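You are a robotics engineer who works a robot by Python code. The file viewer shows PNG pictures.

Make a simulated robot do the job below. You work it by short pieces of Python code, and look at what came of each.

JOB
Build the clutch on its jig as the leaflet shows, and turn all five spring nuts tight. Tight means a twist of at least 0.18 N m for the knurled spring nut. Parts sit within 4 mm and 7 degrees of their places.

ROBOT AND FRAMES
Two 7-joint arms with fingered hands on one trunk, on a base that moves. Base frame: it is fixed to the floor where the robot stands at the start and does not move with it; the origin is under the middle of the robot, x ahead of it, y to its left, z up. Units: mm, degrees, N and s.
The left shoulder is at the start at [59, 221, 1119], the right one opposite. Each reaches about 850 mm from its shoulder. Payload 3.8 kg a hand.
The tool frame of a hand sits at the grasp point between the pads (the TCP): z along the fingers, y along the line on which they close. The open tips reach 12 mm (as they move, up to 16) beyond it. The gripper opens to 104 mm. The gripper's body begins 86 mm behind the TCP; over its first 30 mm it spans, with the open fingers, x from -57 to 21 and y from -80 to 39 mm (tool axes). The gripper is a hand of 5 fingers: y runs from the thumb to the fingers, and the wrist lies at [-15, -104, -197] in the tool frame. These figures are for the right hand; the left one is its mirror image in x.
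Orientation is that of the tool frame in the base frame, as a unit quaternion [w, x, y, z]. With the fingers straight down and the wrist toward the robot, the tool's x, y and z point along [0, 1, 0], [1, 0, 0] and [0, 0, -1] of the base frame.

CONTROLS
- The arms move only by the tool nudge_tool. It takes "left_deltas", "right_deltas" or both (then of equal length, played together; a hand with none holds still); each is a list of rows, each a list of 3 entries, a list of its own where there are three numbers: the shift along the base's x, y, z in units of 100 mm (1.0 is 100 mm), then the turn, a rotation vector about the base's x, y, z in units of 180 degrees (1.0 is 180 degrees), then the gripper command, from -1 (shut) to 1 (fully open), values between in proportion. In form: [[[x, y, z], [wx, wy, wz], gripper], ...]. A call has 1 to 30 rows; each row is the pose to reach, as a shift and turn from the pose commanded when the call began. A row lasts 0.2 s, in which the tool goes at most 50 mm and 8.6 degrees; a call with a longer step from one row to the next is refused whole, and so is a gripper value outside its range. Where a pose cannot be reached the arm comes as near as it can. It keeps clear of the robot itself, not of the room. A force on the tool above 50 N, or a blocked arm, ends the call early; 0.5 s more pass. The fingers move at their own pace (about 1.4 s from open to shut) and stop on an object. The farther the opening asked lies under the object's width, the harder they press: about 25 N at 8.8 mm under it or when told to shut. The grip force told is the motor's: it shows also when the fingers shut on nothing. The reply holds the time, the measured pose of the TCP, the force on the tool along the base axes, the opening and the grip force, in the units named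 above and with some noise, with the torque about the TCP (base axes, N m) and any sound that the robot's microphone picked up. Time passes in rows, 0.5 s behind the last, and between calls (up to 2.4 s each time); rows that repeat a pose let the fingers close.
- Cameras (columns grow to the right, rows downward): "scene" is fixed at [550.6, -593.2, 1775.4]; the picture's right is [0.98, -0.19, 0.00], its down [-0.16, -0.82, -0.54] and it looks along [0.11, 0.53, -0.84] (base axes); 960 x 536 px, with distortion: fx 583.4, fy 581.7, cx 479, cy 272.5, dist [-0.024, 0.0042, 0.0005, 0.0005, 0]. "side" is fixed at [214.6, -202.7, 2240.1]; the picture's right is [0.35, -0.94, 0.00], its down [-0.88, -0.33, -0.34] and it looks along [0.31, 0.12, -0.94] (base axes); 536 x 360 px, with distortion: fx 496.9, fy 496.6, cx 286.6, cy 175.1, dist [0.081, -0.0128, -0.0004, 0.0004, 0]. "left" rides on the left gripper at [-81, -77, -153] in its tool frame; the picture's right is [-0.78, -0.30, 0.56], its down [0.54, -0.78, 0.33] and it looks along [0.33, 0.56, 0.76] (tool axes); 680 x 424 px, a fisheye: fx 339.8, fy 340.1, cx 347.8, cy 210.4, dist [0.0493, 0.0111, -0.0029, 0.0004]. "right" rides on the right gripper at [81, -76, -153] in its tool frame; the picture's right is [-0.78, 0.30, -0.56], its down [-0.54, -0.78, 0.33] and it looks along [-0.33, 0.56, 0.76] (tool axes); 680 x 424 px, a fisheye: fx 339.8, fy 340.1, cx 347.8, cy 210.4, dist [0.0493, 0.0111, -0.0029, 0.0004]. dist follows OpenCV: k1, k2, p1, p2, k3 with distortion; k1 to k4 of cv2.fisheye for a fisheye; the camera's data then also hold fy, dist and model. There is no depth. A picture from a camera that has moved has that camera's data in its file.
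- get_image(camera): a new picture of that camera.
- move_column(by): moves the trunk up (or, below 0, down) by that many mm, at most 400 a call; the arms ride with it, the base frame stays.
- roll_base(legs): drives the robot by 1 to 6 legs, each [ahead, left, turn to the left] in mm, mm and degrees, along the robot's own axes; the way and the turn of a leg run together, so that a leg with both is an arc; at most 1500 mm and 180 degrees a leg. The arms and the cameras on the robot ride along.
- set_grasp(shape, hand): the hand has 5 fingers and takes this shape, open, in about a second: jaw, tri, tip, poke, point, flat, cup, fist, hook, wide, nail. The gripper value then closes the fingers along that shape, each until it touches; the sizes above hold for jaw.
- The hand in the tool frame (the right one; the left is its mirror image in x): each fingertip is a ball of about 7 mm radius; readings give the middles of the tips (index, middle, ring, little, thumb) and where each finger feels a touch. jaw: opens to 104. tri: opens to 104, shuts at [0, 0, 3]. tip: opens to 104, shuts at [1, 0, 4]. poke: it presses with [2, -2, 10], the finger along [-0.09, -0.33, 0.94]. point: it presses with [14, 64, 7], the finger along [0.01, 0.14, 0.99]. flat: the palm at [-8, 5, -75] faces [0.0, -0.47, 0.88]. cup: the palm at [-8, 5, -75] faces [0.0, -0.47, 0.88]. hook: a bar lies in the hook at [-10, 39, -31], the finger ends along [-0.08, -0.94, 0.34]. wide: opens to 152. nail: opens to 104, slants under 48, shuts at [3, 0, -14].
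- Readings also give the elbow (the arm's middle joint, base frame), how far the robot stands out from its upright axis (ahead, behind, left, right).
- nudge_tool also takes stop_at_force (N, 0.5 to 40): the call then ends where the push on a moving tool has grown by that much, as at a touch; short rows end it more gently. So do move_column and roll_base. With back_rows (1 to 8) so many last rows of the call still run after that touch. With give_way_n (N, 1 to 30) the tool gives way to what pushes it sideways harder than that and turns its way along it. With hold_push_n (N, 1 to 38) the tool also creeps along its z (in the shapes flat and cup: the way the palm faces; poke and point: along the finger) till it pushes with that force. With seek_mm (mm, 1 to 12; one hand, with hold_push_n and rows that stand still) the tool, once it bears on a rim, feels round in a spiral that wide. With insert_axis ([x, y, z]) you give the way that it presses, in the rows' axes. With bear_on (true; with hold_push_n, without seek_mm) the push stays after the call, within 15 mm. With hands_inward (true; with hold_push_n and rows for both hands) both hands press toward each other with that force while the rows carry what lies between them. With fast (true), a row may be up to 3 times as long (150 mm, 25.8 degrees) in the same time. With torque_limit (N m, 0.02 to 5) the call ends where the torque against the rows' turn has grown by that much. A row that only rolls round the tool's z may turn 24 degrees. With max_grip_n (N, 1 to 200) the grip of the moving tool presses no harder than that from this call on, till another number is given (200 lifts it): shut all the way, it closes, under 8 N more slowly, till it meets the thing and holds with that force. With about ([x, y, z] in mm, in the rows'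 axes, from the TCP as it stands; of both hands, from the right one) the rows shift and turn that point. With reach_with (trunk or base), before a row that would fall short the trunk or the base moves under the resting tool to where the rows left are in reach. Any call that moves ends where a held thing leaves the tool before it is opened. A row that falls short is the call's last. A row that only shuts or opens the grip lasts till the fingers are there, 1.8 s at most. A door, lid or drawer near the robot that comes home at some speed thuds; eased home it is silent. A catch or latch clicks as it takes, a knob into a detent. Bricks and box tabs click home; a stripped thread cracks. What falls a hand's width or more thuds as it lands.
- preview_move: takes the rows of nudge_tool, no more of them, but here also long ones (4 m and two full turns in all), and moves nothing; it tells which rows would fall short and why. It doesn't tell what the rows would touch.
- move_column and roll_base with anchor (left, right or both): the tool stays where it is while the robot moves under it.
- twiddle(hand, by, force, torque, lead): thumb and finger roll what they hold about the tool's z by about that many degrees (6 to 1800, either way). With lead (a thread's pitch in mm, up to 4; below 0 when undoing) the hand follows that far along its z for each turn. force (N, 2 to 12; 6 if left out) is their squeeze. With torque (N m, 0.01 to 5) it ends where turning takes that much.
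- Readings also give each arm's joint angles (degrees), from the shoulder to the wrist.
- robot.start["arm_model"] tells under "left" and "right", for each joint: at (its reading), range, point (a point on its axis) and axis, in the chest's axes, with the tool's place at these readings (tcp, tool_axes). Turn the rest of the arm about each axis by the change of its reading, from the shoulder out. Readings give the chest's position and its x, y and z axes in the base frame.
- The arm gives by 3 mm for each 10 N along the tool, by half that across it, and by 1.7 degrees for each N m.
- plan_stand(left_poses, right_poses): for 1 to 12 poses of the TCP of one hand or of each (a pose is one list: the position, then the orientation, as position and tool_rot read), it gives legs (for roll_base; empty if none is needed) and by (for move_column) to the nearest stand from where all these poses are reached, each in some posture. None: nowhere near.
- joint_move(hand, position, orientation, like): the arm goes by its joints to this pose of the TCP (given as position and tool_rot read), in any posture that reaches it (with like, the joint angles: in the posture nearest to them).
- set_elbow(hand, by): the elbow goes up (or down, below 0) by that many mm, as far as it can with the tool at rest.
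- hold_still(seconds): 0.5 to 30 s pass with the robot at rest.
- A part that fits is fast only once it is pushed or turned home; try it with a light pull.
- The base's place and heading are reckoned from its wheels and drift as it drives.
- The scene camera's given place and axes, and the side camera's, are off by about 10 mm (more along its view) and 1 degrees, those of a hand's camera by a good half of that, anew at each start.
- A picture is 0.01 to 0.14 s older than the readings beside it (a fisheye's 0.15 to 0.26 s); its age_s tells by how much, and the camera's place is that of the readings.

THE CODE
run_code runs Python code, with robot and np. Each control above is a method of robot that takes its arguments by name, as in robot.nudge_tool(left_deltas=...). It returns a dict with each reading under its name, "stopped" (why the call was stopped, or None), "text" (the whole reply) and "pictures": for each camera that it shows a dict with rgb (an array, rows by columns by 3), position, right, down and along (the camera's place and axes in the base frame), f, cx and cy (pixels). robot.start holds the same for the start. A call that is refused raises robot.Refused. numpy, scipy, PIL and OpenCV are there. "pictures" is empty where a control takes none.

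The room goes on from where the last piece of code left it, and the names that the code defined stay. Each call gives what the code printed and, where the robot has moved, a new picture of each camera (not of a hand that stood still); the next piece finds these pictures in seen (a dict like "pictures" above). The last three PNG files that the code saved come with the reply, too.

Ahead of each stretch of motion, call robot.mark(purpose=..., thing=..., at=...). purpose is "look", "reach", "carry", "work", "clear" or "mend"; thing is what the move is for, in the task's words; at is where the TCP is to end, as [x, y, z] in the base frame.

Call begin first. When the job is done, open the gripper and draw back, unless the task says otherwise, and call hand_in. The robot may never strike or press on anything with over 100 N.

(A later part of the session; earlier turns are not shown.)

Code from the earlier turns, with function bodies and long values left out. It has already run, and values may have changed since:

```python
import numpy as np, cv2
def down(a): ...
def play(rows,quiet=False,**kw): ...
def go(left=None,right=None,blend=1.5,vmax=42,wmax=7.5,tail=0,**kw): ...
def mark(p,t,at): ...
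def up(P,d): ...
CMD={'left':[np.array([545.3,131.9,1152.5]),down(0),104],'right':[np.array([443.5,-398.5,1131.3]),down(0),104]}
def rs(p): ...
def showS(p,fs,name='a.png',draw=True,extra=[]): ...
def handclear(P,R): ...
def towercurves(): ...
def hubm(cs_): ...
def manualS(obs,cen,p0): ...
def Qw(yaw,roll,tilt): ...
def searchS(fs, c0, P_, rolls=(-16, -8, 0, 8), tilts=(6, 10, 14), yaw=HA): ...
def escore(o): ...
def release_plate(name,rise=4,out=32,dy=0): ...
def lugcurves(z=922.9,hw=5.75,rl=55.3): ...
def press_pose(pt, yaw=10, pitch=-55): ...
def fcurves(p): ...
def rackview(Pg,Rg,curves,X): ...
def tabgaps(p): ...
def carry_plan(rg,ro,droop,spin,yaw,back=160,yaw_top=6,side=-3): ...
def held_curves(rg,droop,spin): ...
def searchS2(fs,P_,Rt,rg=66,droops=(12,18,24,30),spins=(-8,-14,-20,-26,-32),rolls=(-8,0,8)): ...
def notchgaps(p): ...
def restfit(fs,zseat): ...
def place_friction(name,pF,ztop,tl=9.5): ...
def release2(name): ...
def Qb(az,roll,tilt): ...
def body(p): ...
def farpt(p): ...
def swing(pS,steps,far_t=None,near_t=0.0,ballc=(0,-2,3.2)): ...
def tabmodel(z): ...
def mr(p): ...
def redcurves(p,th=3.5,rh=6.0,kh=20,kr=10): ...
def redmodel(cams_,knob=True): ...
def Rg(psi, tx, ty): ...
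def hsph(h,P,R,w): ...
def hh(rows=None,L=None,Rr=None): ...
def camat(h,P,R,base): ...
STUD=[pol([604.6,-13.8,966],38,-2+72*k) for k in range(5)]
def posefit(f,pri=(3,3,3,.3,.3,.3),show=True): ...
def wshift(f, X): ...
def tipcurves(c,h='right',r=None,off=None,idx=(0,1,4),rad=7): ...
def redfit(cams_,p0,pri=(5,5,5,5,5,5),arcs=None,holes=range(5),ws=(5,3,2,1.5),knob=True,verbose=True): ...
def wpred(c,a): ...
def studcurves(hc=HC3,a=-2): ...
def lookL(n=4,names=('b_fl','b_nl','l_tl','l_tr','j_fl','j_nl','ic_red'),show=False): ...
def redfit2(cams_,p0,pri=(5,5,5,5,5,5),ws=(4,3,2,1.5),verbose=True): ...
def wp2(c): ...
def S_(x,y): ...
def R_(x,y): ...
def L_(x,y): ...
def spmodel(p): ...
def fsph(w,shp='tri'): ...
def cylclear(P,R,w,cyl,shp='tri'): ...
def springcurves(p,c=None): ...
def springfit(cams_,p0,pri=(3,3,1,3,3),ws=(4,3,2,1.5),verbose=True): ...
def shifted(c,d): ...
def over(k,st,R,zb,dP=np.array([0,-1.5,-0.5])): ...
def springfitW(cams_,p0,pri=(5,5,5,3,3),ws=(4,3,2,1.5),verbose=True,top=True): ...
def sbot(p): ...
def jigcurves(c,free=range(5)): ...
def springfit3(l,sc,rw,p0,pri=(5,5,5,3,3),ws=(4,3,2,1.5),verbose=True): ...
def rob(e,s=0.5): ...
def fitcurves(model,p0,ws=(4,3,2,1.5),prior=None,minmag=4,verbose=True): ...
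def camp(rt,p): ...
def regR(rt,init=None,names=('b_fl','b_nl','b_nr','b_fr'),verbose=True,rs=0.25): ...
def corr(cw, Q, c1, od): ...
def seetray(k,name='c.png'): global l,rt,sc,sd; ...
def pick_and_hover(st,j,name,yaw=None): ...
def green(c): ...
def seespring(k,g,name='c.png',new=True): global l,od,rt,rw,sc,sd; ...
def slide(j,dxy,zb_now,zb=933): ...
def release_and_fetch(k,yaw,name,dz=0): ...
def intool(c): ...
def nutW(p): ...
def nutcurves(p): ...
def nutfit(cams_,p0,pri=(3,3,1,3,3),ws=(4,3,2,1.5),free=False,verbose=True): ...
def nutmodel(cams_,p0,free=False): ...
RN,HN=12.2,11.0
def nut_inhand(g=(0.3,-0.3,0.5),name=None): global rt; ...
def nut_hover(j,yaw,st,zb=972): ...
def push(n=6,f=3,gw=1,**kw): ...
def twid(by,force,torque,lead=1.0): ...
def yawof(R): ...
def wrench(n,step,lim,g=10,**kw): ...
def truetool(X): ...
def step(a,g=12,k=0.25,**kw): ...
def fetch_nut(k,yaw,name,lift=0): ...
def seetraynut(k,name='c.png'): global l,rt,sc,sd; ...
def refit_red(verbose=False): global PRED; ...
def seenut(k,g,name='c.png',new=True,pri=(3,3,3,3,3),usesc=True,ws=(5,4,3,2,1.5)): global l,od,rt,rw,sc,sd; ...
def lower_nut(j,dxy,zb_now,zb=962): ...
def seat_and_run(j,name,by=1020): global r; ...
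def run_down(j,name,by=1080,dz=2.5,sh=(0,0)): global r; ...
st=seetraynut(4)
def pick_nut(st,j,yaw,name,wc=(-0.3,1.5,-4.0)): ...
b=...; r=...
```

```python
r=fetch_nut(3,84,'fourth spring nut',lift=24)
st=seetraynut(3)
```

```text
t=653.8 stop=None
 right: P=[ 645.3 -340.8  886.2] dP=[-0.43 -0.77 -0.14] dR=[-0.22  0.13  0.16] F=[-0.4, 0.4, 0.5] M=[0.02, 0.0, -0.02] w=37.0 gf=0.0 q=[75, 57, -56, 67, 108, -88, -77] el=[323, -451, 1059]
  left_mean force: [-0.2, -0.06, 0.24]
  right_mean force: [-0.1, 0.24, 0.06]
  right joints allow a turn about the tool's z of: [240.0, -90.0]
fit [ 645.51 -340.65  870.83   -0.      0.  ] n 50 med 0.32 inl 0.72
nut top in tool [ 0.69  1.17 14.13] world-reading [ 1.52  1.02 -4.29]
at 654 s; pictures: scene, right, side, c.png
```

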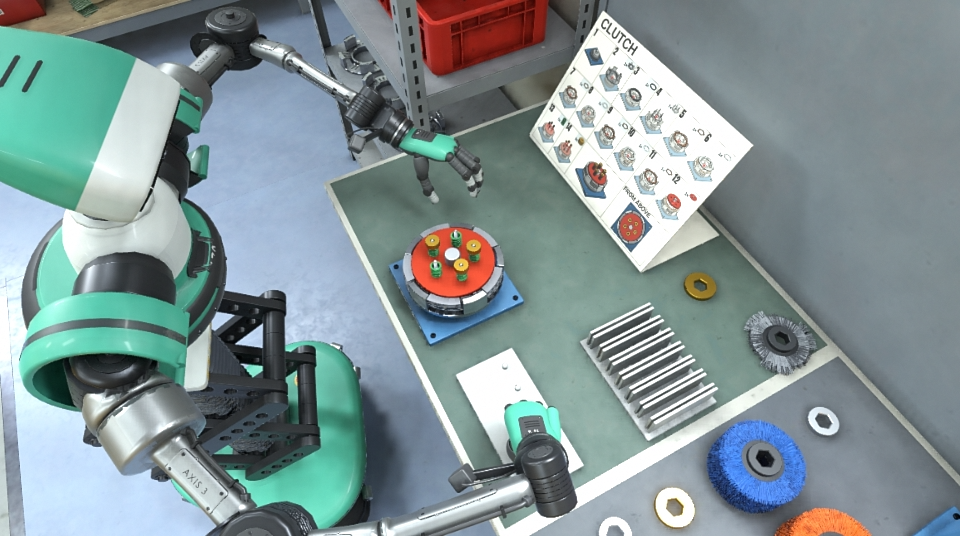

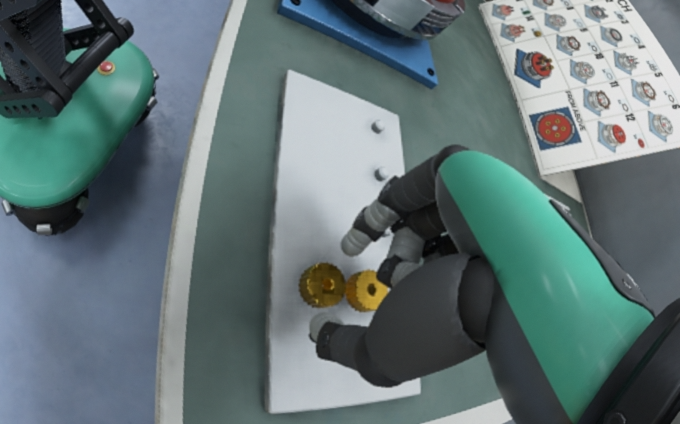

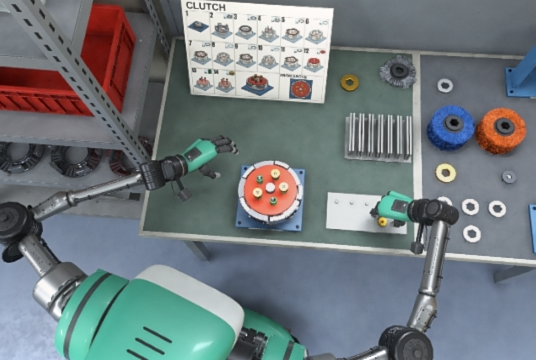

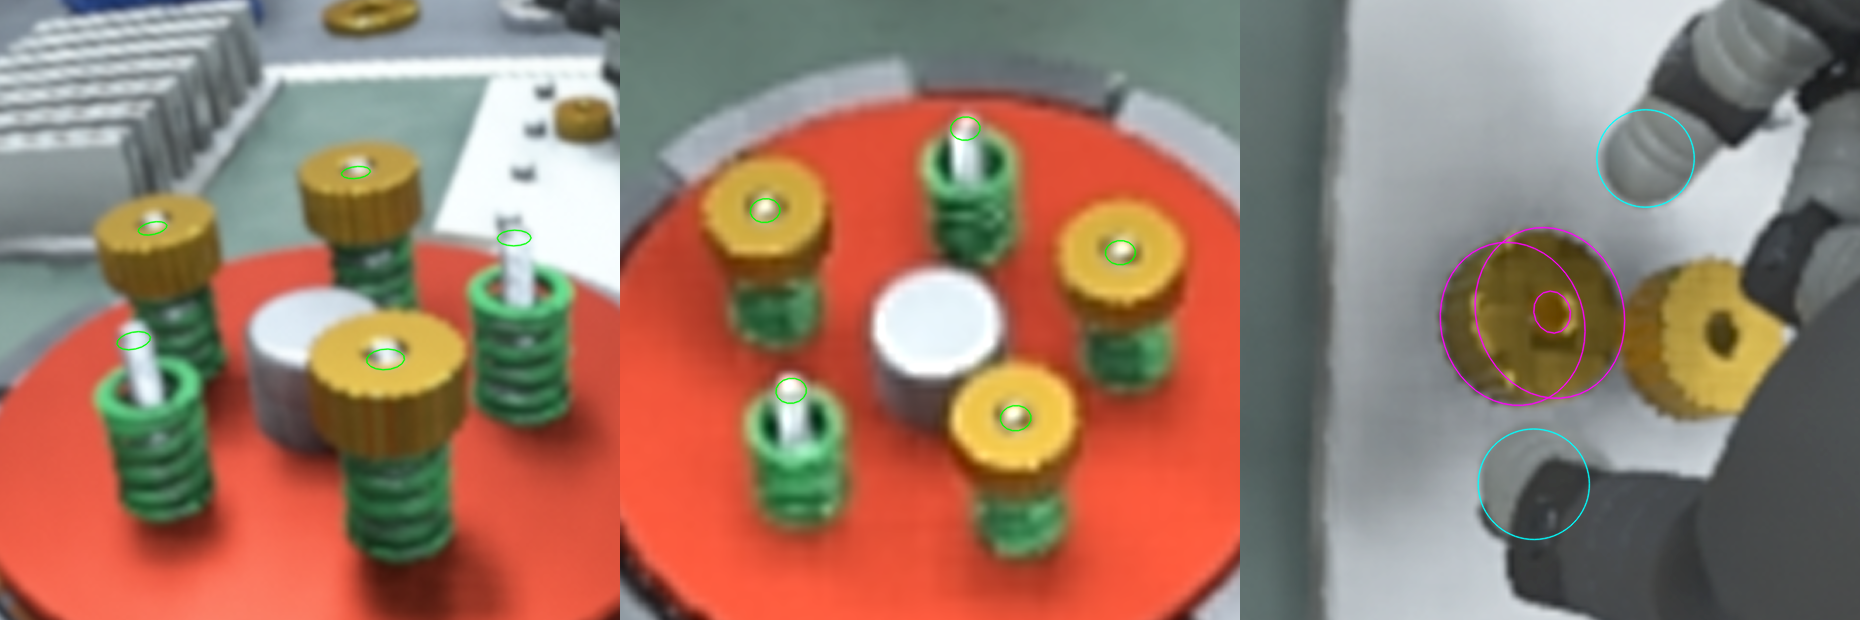

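```python
o=pick_nut(st,1,78,'fourth spring nut',wc=(0,0,-4.5))
```

```text
t=655.8 stop=stopped in row 6 (right hand): the force on the tool changed by as much as was asked; the commanded pose now lies on the row's line, as far along as the tool got
 right: P=[ 645.5 -340.   869.4] dP=[ 0.01 -1.47 -0.8 ] dR=[-0.22  0.13  0.16] F=[0.4, -0.4, 0.7] M=[0.02, 0.0, 0.01] w=35.3 gf=0.0 q=[74, 56, -56, 67, 108, -87, -78] el=[323, -450, 1052]
  right_touch: [[2.6, 26.1, 11.2], None, None, None, None]
  right joints allow a turn about the tool's z of: [240.0, -90.0]
  stopped in row 6 (right hand): the force on the tool changed by as much as was asked; the commanded pose now lies on the row's line, as far along as the tool got
t=657.1 stop=None
 right: P=[ 645.5 -340.1  869.3] dP=[ 0.  -0.1 -0.4] dR=[-0.22  0.13  0.16] F=[0.2, -0.5, 0.4] M=[0.03, -0.02, 0.02] w=27.8 gf=8.3 q=[74, 56, -56, 67, 108, -87, -78] el=[323, -450, 1052]
  left_mean force: [-0.36, 0.03, 0.01]
  right_mean force: [-0.28, 0.03, 0.17]
  right_touch: [[0.8, 13.4, 3.0], None, None, None, [0.5, -11.5, 1.9]]
  right joints allow a turn about the tool's z of: [240.0, -90.0]
t=660.9 stop=None
 right: P=[618.6  21.3 990.2] dP=[ 1.   -0.61  1.7 ] dR=[-0.23  0.02  0.07] F=[0.2, -0.3, -0.6] M=[0.03, 0.0, -0.03] w=25.1 gf=7.4 q=[89, 27, -64, 88, 92, -76, -20] el=[420, -327, 1078]
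  left_mean force: [0.12, 0.29, -0.21]
  right_mean force: [0.67, -0.32, -0.68]
  right_touch: [[0.3, 13.3, 2.8], None, None, None, [1.0, -12.2, 1.7]]
  right joints allow a turn about the tool's z of: [190.0, -80.0]
fit [618.37  22.4  985.92  -2.12  -2.37] n 91 med 0.23 inl 0.95
top [618.37  22.4  985.92] bottom [618.83  21.99 974.94] offset [1.23 0.08] tilt [-2.12 -2.37] top-CMD [ 0.77  0.49 -2.58] true in tool [1.51 0.93 0.44] red [604.95 -13.96]
at 661 s; pictures: scene, right, side, c.png
```

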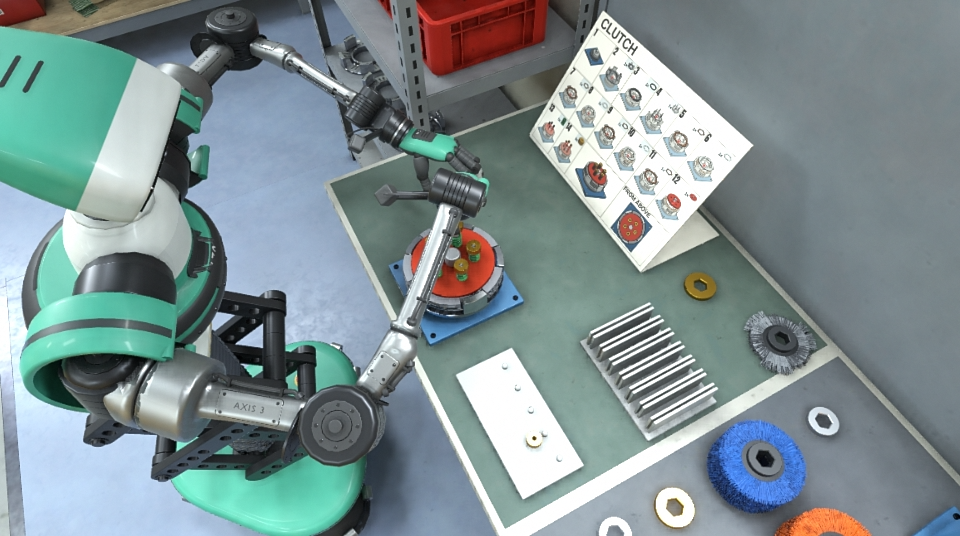

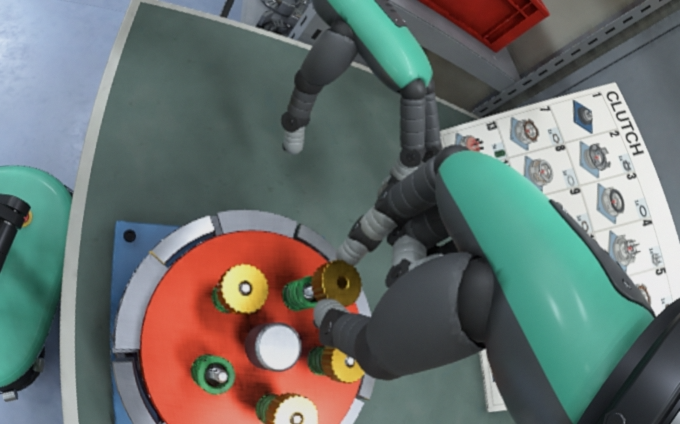

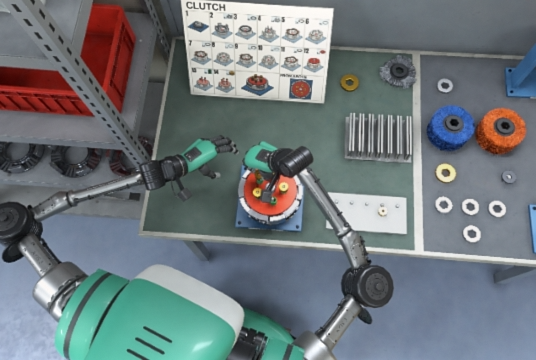

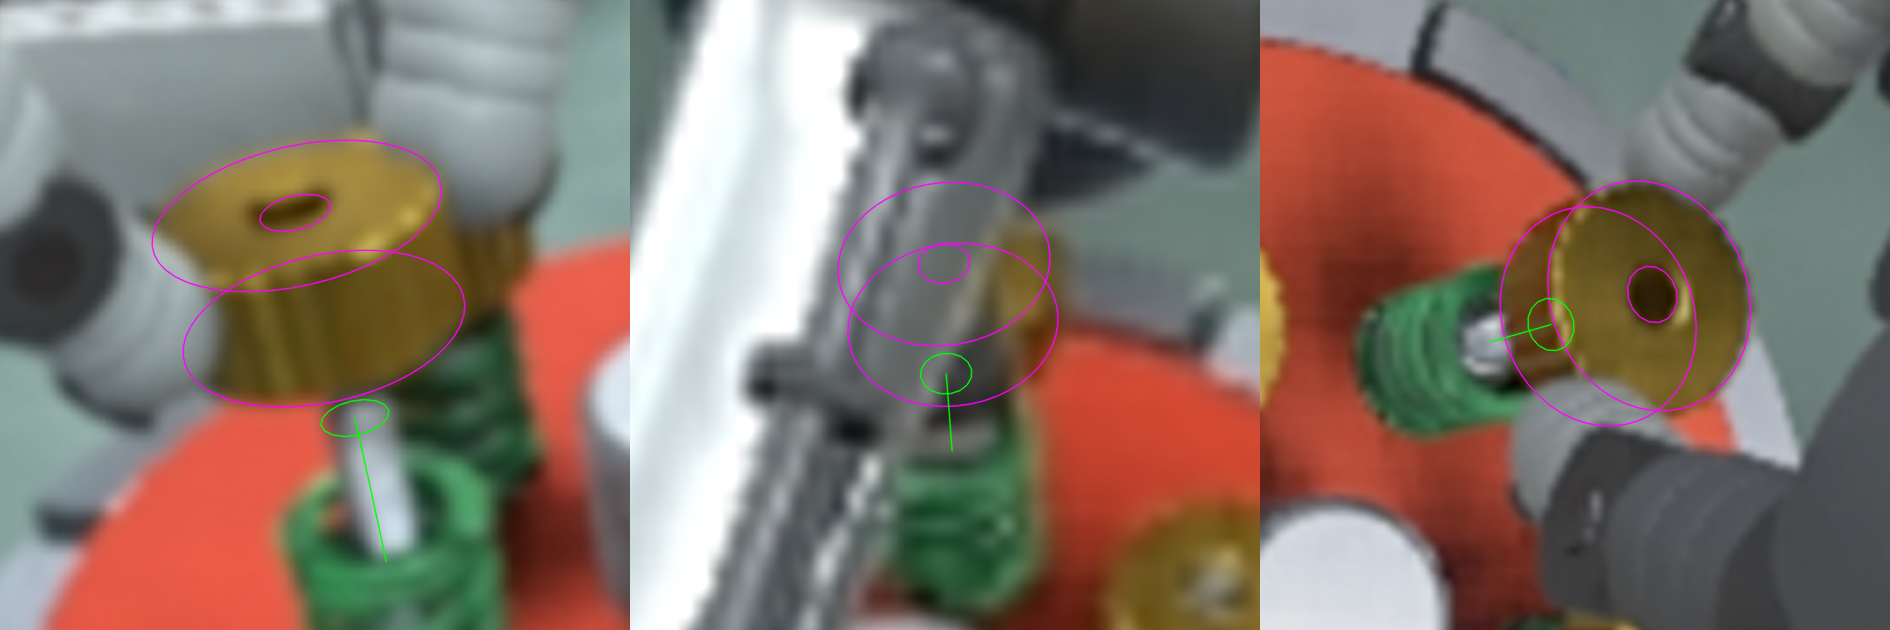

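```python
r,(pw_,b)=lower_nut(1,(-1.2,-0.3),974.9)
if not r['stopped'] and b[2]<964.5:
    r=push(7,3,1)
    pw_,b=seenut(1,np.r_[STUD[1][:2],970.5,0,0],pri=(1,1,3,2,2),usesc=False)
```

```text
t=662.5 stop=None
 right: P=[616.   22.1 975.5] dP=[-0.4   0.49 -0.1 ] dR=[-0.23  0.02  0.07] F=[0.8, -2.0, -0.3] M=[-0.05, -0.04, 0.0] w=24.5 gf=7.9 q=[88, 27, -65, 90, 91, -74, -20] el=[421, -332, 1071]
  right_touch: [[0.3, 12.3, 3.7], None, None, None, [-0.6, -13.3, 2.4]]
  right joints allow a turn about the tool's z of: [190.0, -80.0]
fit [616.9   22.29 973.15  -2.24  -1.77] n 75 med 0.25 inl 0.8
top [616.9   22.29 973.15] bottom [617.24  21.86 962.16] offset [-0.36 -0.04] tilt [-2.24 -1.77] top-CMD [ 0.5   0.69 -2.45] true in tool [1.05 0.57 0.3 ] red [604.93 -13.93]
t=664.0 stop=None
 right: P=[616.2  22.  975.1] dP=[-0.2   0.39 -0.5 ] dR=[-0.23  0.02  0.07] F=[-0.7, -0.1, 2.1] M=[-0.05, -0.01, -0.02] w=24.5 gf=8.1 q=[88, 27, -64, 90, 91, -74, -20] el=[421, -332, 1071]
  left_mean force: [0.18, -0.27, -0.11]
  right_mean force: [0.17, -1.14, 2.1]
  right_touch: [[0.5, 11.6, 3.0], None, None, None, [0.1, -12.9, 2.3]]
  right joints allow a turn about the tool's z of: [190.0, -80.0]
fit [616.82  21.72 971.69  -0.98  -1.47] n 64 med 0.29 inl 0.81
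top [616.82  21.72 971.69] bottom [617.1   21.54 960.7 ] offset [-0.49 -0.37] tilt [-0.98 -1.47] top-CMD [ 0.62 -0.28 -3.41] true in tool [ 0.97 -0.1  -0.31] red [604.91 -13.81]
at 664 s; pictures: scene, right, side, c.png
```

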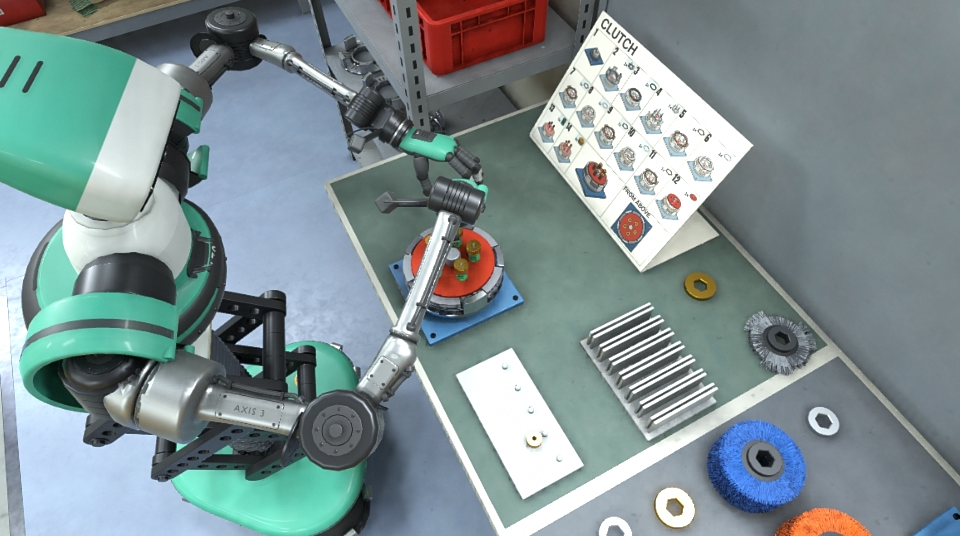

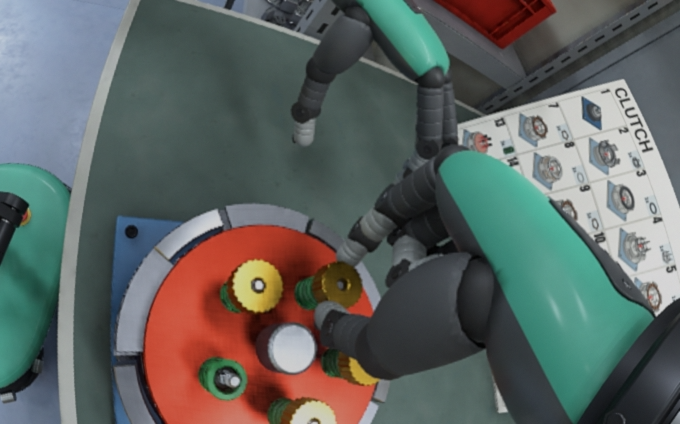

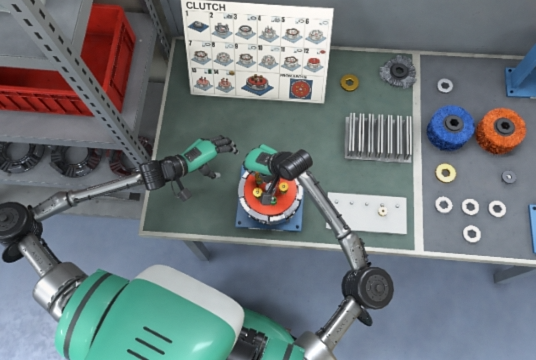

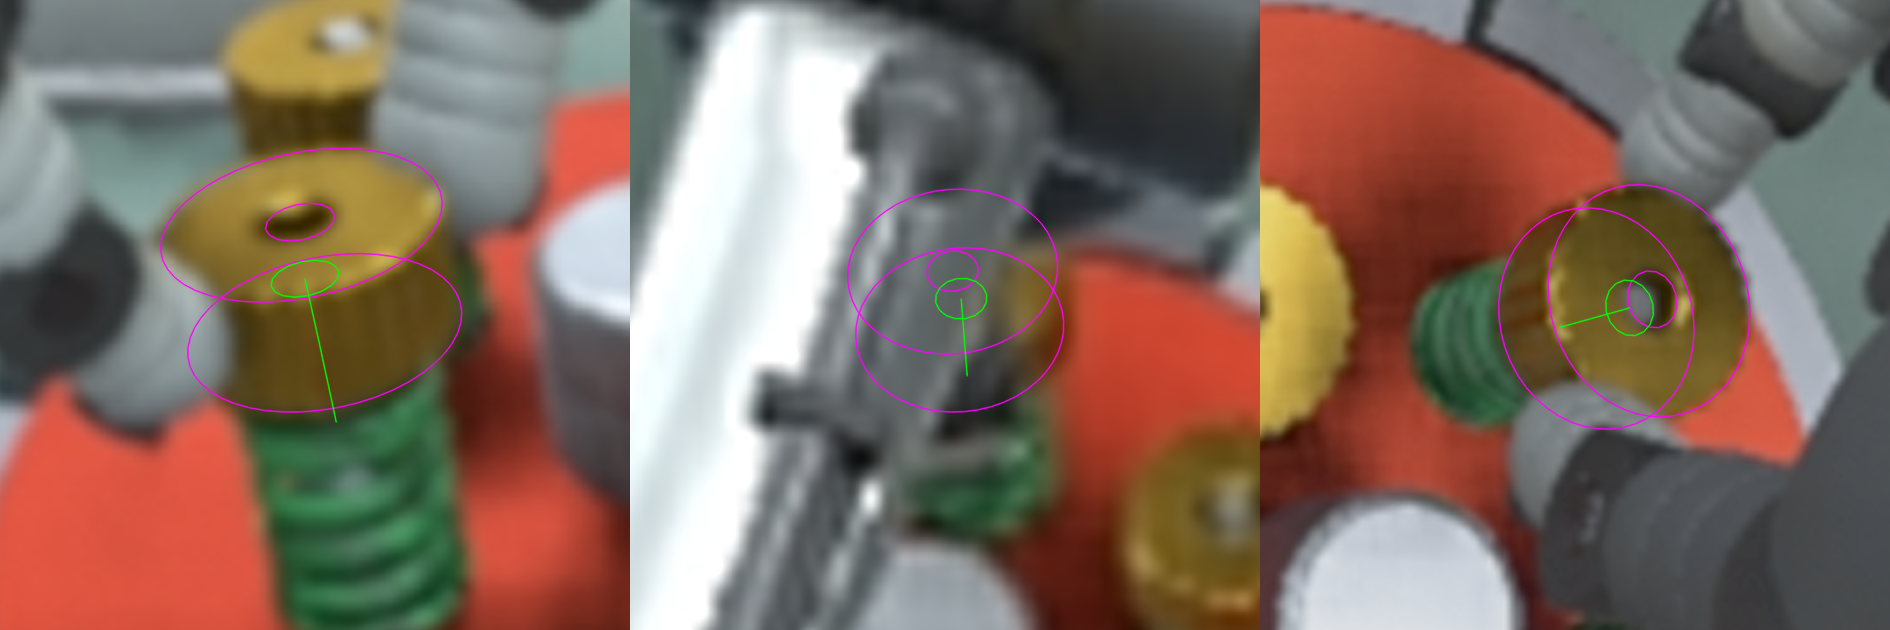

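```python
o=run_down(1,'fourth spring nut',by=1080,dz=1.8,sh=(0,-0.5))
```

```text
t=665.7 stop=None
 right: P=[617.8  21.2 972.4] dP=[ 1.7  -0.31 -0.9 ] dR=[0. 0. 0.] F=[0.5, 0.1, -0.2] M=[0.03, -0.01, -0.03] w=32.2 gf=0.1 q=[87, 28, -65, 90, 90, -74, -20] el=[417, -333, 1071]
  right joints allow a turn about the tool's z of: [190.0, -80.0]
t=721.6 stop=it turns too hard, or the strokes slip, at about 0.15 N m
 right: P=[616.7  21.9 969.1] dP=[ 0.6   0.39 -4.2 ] dR=[0. 0. 0.] F=[0.7, 0.5, -0.2] M=[0.01, -0.02, -0.02] w=30.7 gf=0.1 q=[87, 28, -65, 90, 90, -74, -20] el=[418, -332, 1067]
  left_mean force: [0.0, -0.11, 0.29]
  right_mean force: [0.62, -0.05, 0.54]
  fingers rolled: 1062.0
  strokes: 27
[[4.6, 22.3, 4.2], [-7.7, -2.2, -51.2], [-25.2, -6.1, -58.3], [-36.3, -7.3, -65.3], [-4.0, -23.1, 3.4]]
fit [617.17  21.65 967.96  -0.2   -0.01] n 90 med 0.28 inl 0.9
top [617.17  21.65 967.96] bottom [617.17  21.61 956.96] offset [-0.42 -0.3 ] tilt [-0.2  -0.01] top-CMD [ 0.47 -0.25 -1.14] true in tool [ 0.6   0.57 -2.42] red [605.16 -13.83]
at 722 s; pictures: scene, right, side, c.png
```

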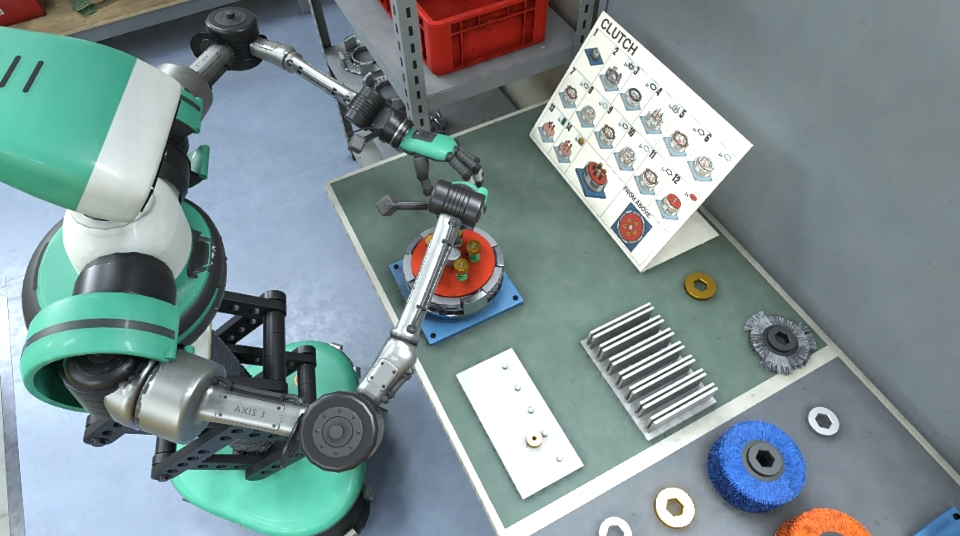

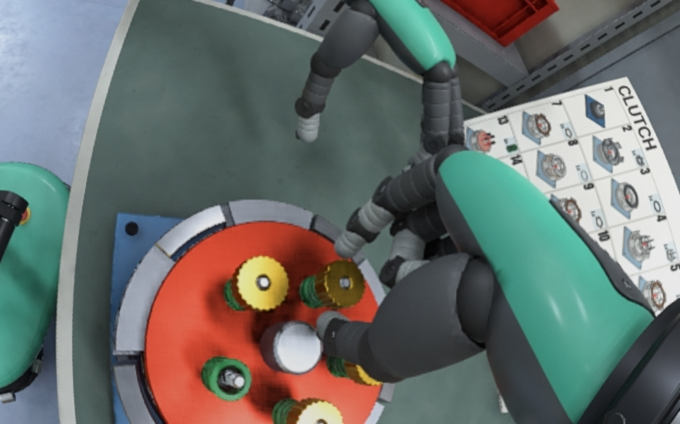

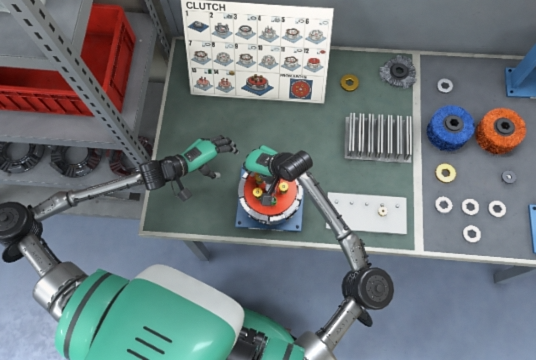

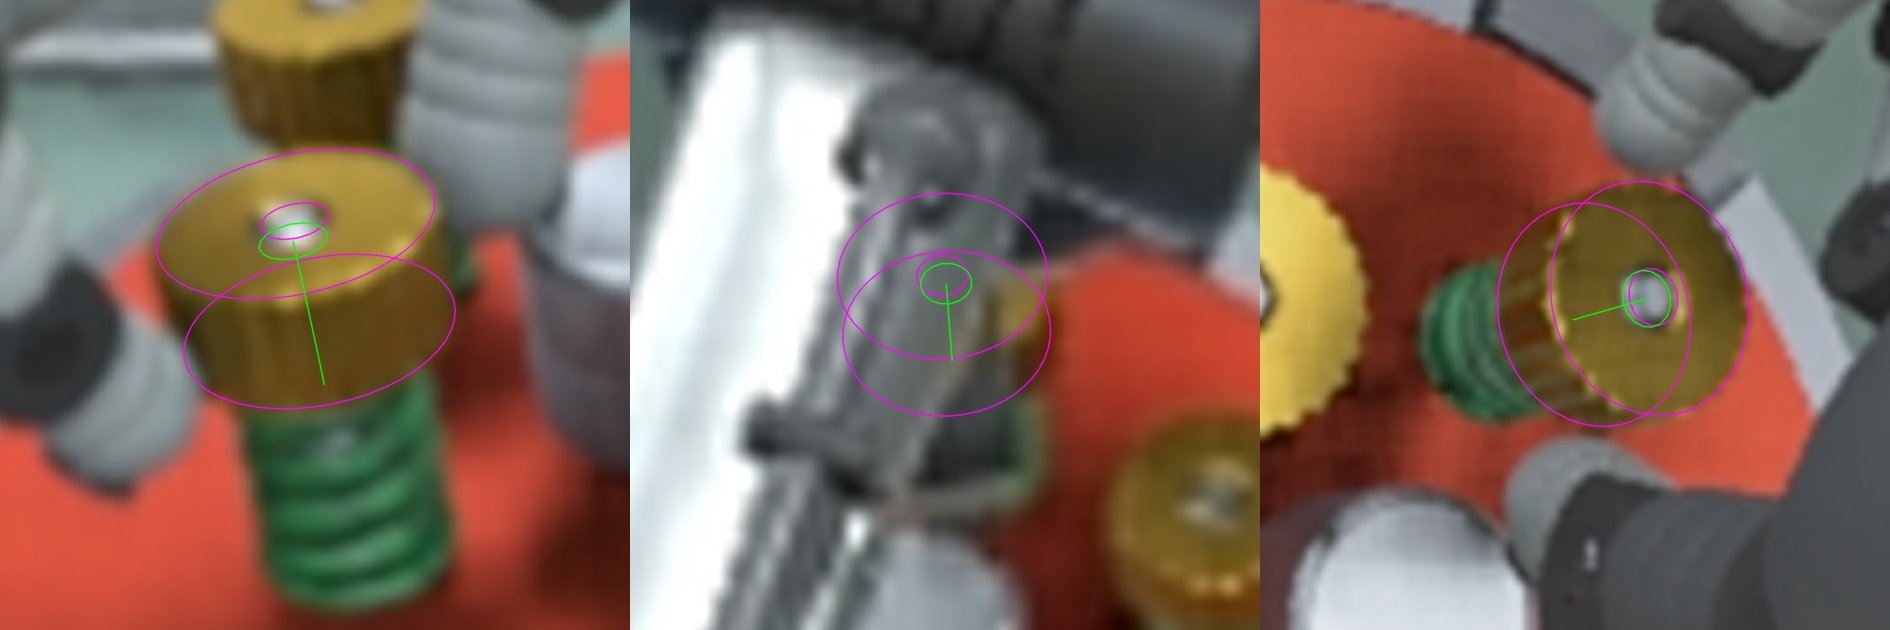

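```python
r=fetch_nut(2,74,'fifth spring nut',lift=24)
st=seetraynut(2)
```

```text
t=725.9 stop=None
 right: P=[ 676.2 -331.4  888.2] dP=[0.02 0.54 1.76] dR=[ 0.15  0.21 -0.1 ] F=[1.3, 0.4, 0.1] M=[-0.02, 0.02, -0.01] w=34.7 gf=0.0 q=[76, 54, -55, 65, 105, -83, -68] el=[334, -439, 1054]
  left_mean force: [0.11, 0.31, 0.02]
  right_mean force: [0.3, 0.1, -0.17]
  right joints allow a turn about the tool's z of: [230.0, -40.0]
fit [ 675.39 -331.92  870.93   -0.      0.  ] n 54 med 0.3 inl 0.78
nut top in tool [-1.12  0.12 15.44] world-reading [ 2.08  0.38 -4.29]
at 726 s; pictures: scene, right, side, c.png
```

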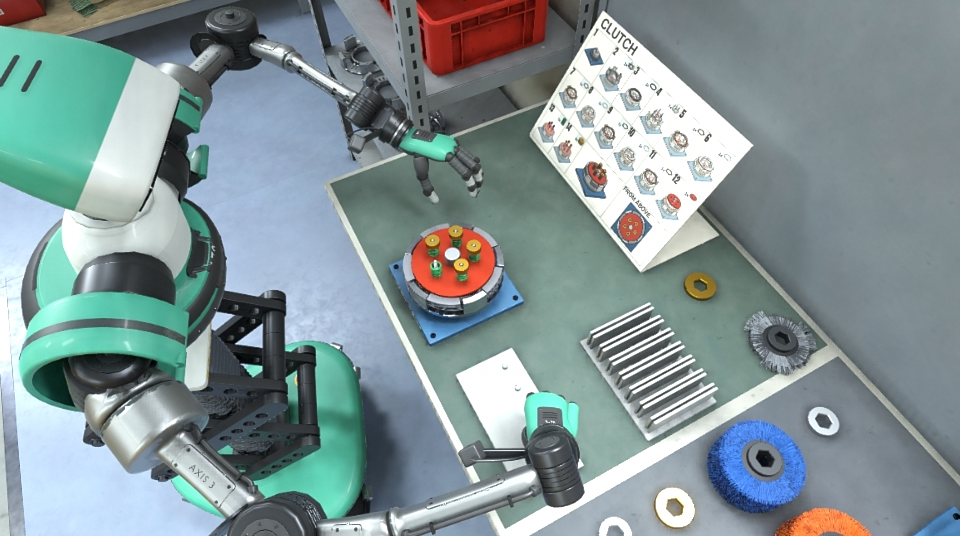

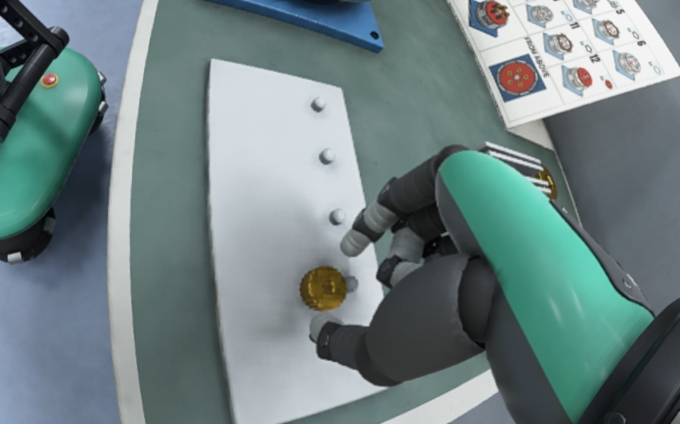

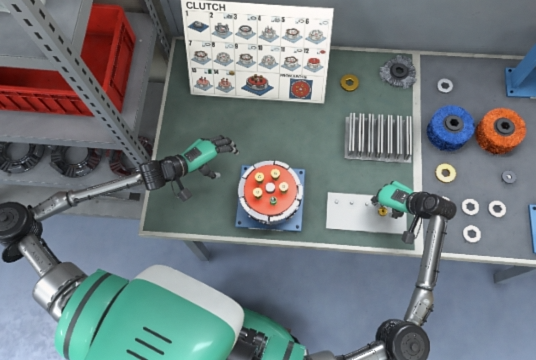

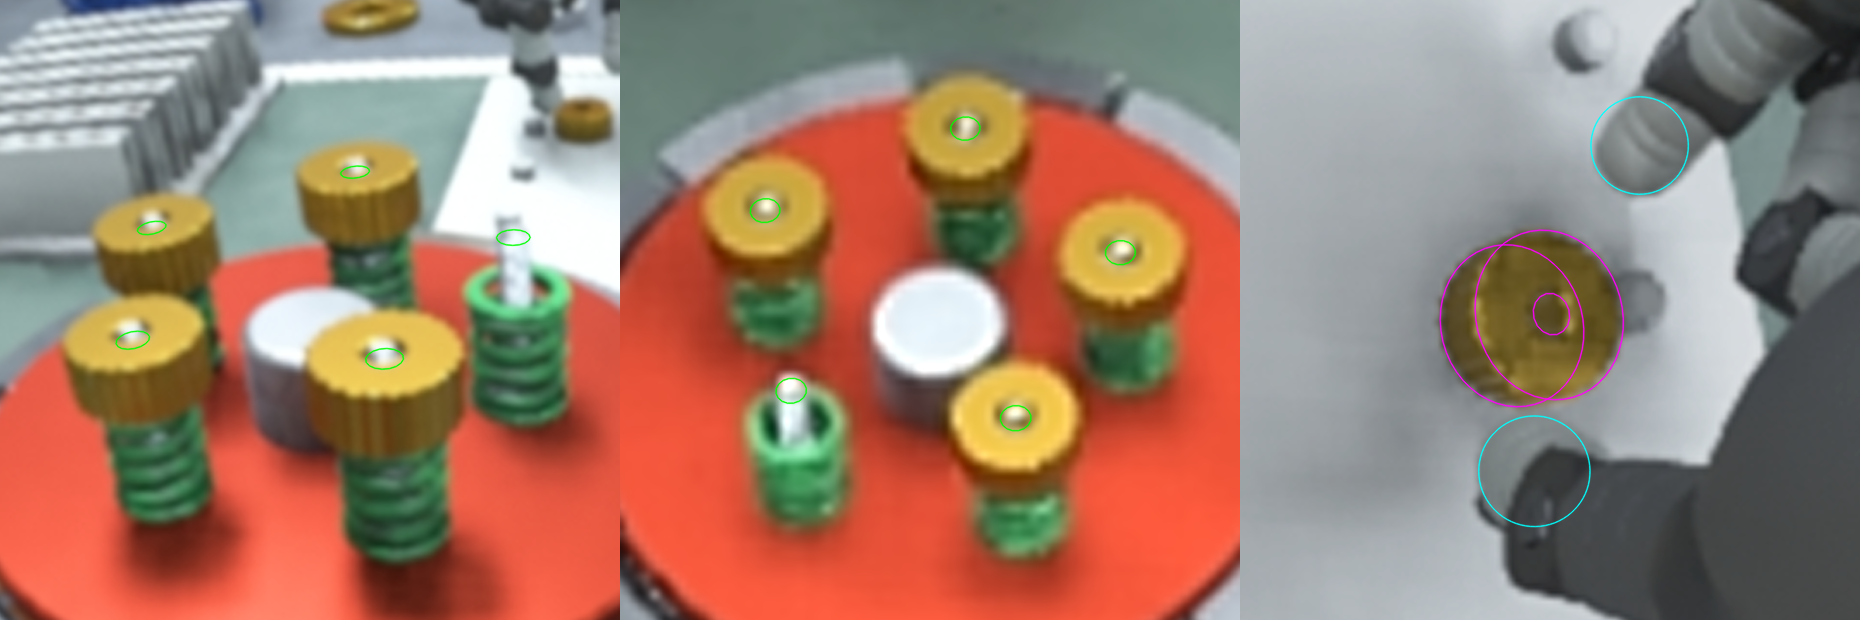

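```python
o=pick_nut(st,3,40,'fifth spring nut',wc=(0,0,-4.0))
```

```text
t=727.8 stop=stopped in row 6 (right hand): the force on the tool changed by as much as was asked; the commanded pose now lies on the row's line, as far along as the tool got
 right: P=[ 676.2 -333.3  871.3] dP=[-1.46 -1.37  2.3 ] dR=[ 0.26  0.2  -0.1 ] F=[0.9, -0.3, 0.5] M=[-0.02, 0.0, 0.0] w=33.6 gf=0.1 q=[74, 53, -55, 63, 105, -82, -70] el=[336, -440, 1048]
  right_touch: [[3.0, 26.5, 11.8], None, None, None, None]
  right joints allow a turn about the tool's z of: [230.0, -40.0]
  stopped in row 6 (right hand): the force on the tool changed by as much as was asked; the commanded pose now lies on the row's line, as far along as the tool got
t=728.9 stop=None
 right: P=[ 676.8 -332.3  870.4] dP=[ 0.6  1.  -1.2] dR=[ 0.2  -0.26 -0.1 ] F=[0.3, 0.5, -0.8] M=[-0.02, -0.01, 0.01] w=25.7 gf=8.0 q=[74, 53, -55, 64, 105, -81, -70] el=[334, -437, 1046]
  left_mean force: [0.19, -0.18, -0.11]
  right_mean force: [-0.26, 0.33, 0.39]
  right_touch: [[0.2, 13.5, 3.6], None, None, None, [0.5, -12.8, 1.9]]
  right joints allow a turn about the tool's z of: [230.0, -40.0]
t=732.4 stop=None
 right: P=[574.8 -35.1 988.1] dP=[ 1.7  -0.05  0.1 ] dR=[-0.25 -0.26  0.2 ] F=[-0.2, 1.1, 0.5] M=[-0.01, 0.01, -0.03] w=24.0 gf=8.1 q=[86, 42, -63, 117, 69, -78, 31] el=[381, -398, 1072]
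  left_mean force: [0.19, 0.05, -0.17]
  right_mean force: [-0.15, -0.32, -0.18]
  right_touch: [[0.3, 13.3, 4.3], None, None, None, [0.0, -13.7, 1.5]]
  right joints allow a turn about the tool's z of: [170.0, -180.0]
fit [574.28 -33.21 982.85  -0.61  -0.16] n 111 med 0.3 inl 0.76
top [574.28 -33.21 982.85] bottom [574.32 -33.33 971.85] offset [1.22 1.72] tilt [-0.61 -0.16] top-CMD [ 1.19  1.84 -5.15] true in tool [2.06 0.8  0.61] red [605.31 -13.88]
at 732 s; pictures: scene, right, side, c.png
```

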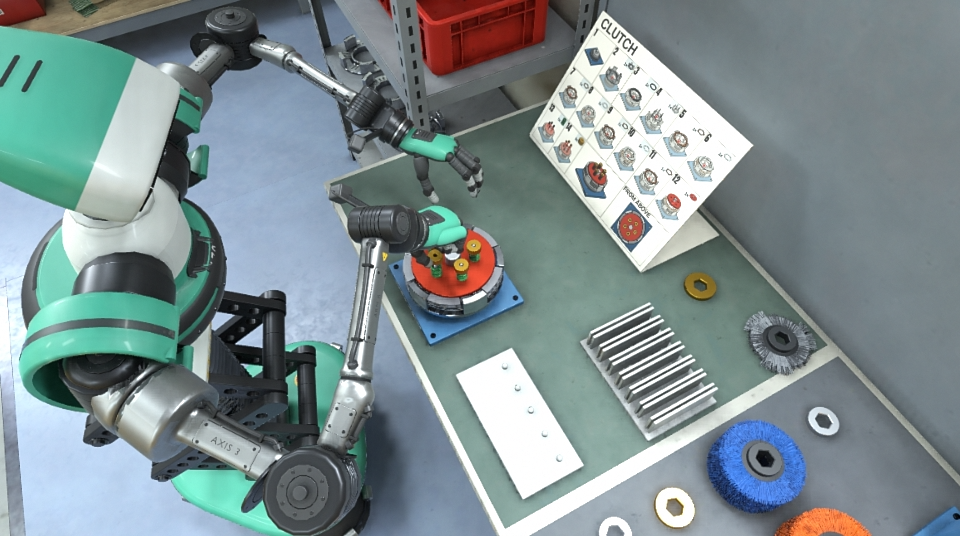

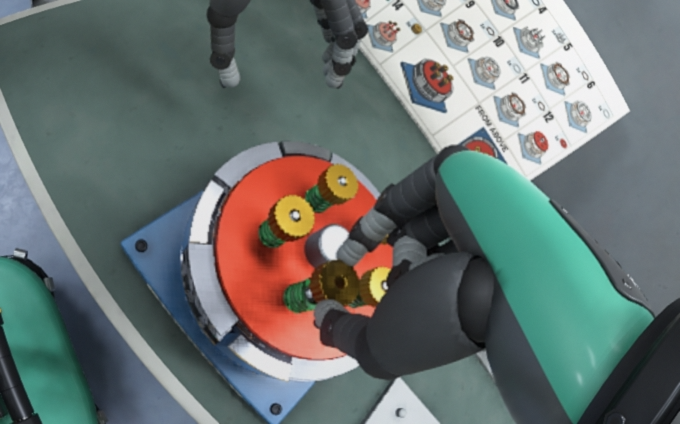

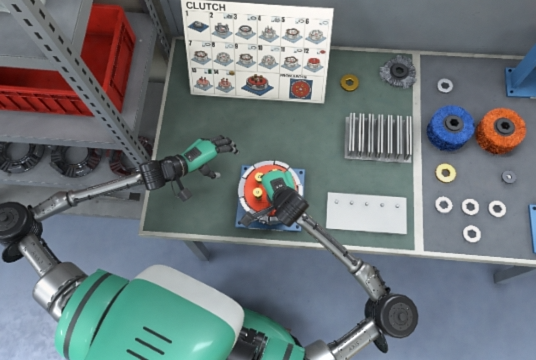

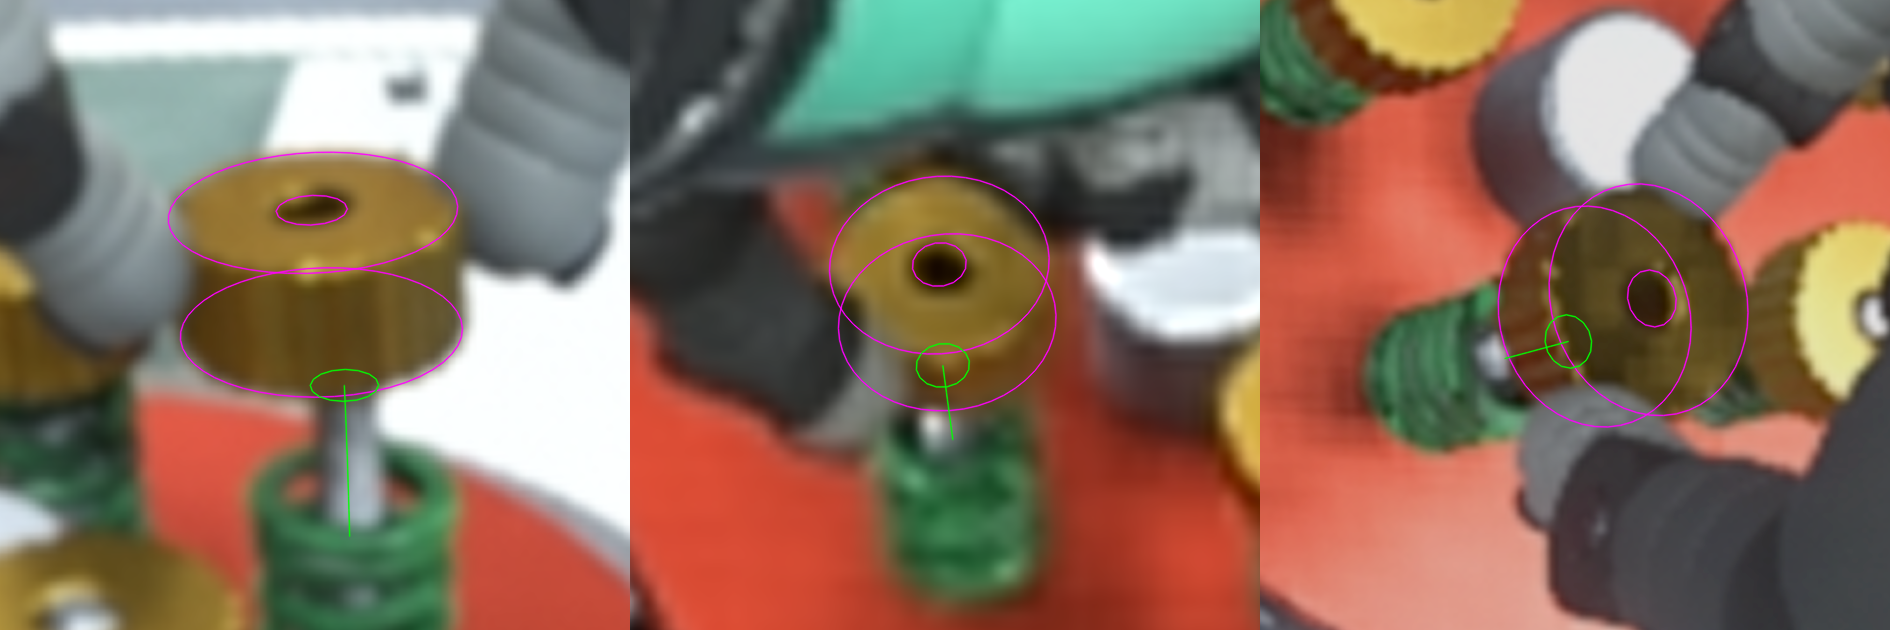

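```python
r,(pw_,b)=lower_nut(3,(-1.4,-1.7),971.8)
if not r['stopped'] and b[2]<964.5:
    r=push(7,3,1)
    pw_,b=seenut(3,np.r_[STUD[3][:2],970.5,0,0],pri=(1,1,3,2,2))
```

```text
t=733.9 stop=None
 right: P=[572.6 -35.8 976.4] dP=[ 0.9   0.95 -1.8 ] dR=[-0.15 -0.31  0.2 ] F=[-0.6, 0.2, -0.6] M=[-0.01, -0.01, 0.02] w=23.8 gf=8.3 q=[85, 43, -64, 118, 68, -77, 31] el=[381, -400, 1070]
  right_touch: [[0.2, 11.8, 3.4], None, None, None, [-0.2, -13.1, 1.7]]
  right joints allow a turn about the tool's z of: [170.0, -180.0]
fit [573.3  -34.74 973.32   0.08   0.12] n 113 med 0.23 inl 0.81
top [573.3  -34.74 973.32] bottom [573.28 -34.72 962.32] offset [0.18 0.33] tilt [0.08 0.12] top-CMD [ 1.61  2.01 -4.88] true in tool [1.43 0.26 1.31] red [605.18 -13.8 ]
t=735.6 stop=None
 right: P=[573.9 -34.7 976. ] dP=[ 2.2   2.05 -2.2 ] dR=[-0.25 -0.26  0.2 ] F=[0.0, -0.2, 0.9] M=[0.05, -0.01, 0.01] w=22.7 gf=8.0 q=[85, 43, -64, 118, 68, -77, 31] el=[376, -400, 1068]
  left_mean force: [0.17, 0.04, 0.11]
  right_mean force: [-0.03, -0.7, 2.17]
  right_touch: [[-0.1, 13.0, 4.2], None, None, None, [0.2, -12.6, 3.4]]
  right joints allow a turn about the tool's z of: [170.0, -180.0]
fit [572.79 -34.32 971.08  -0.77  -1.  ] n 102 med 0.18 inl 0.8
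top [572.79 -34.32 971.08] bottom [572.99 -34.47 960.09] offset [-0.11  0.58] tilt [-0.77 -1.  ] top-CMD [-1.11  0.38 -4.92] true in tool [1.97 0.27 0.46] red [605.2  -13.78]
at 736 s; pictures: scene, right, side, c.png
```

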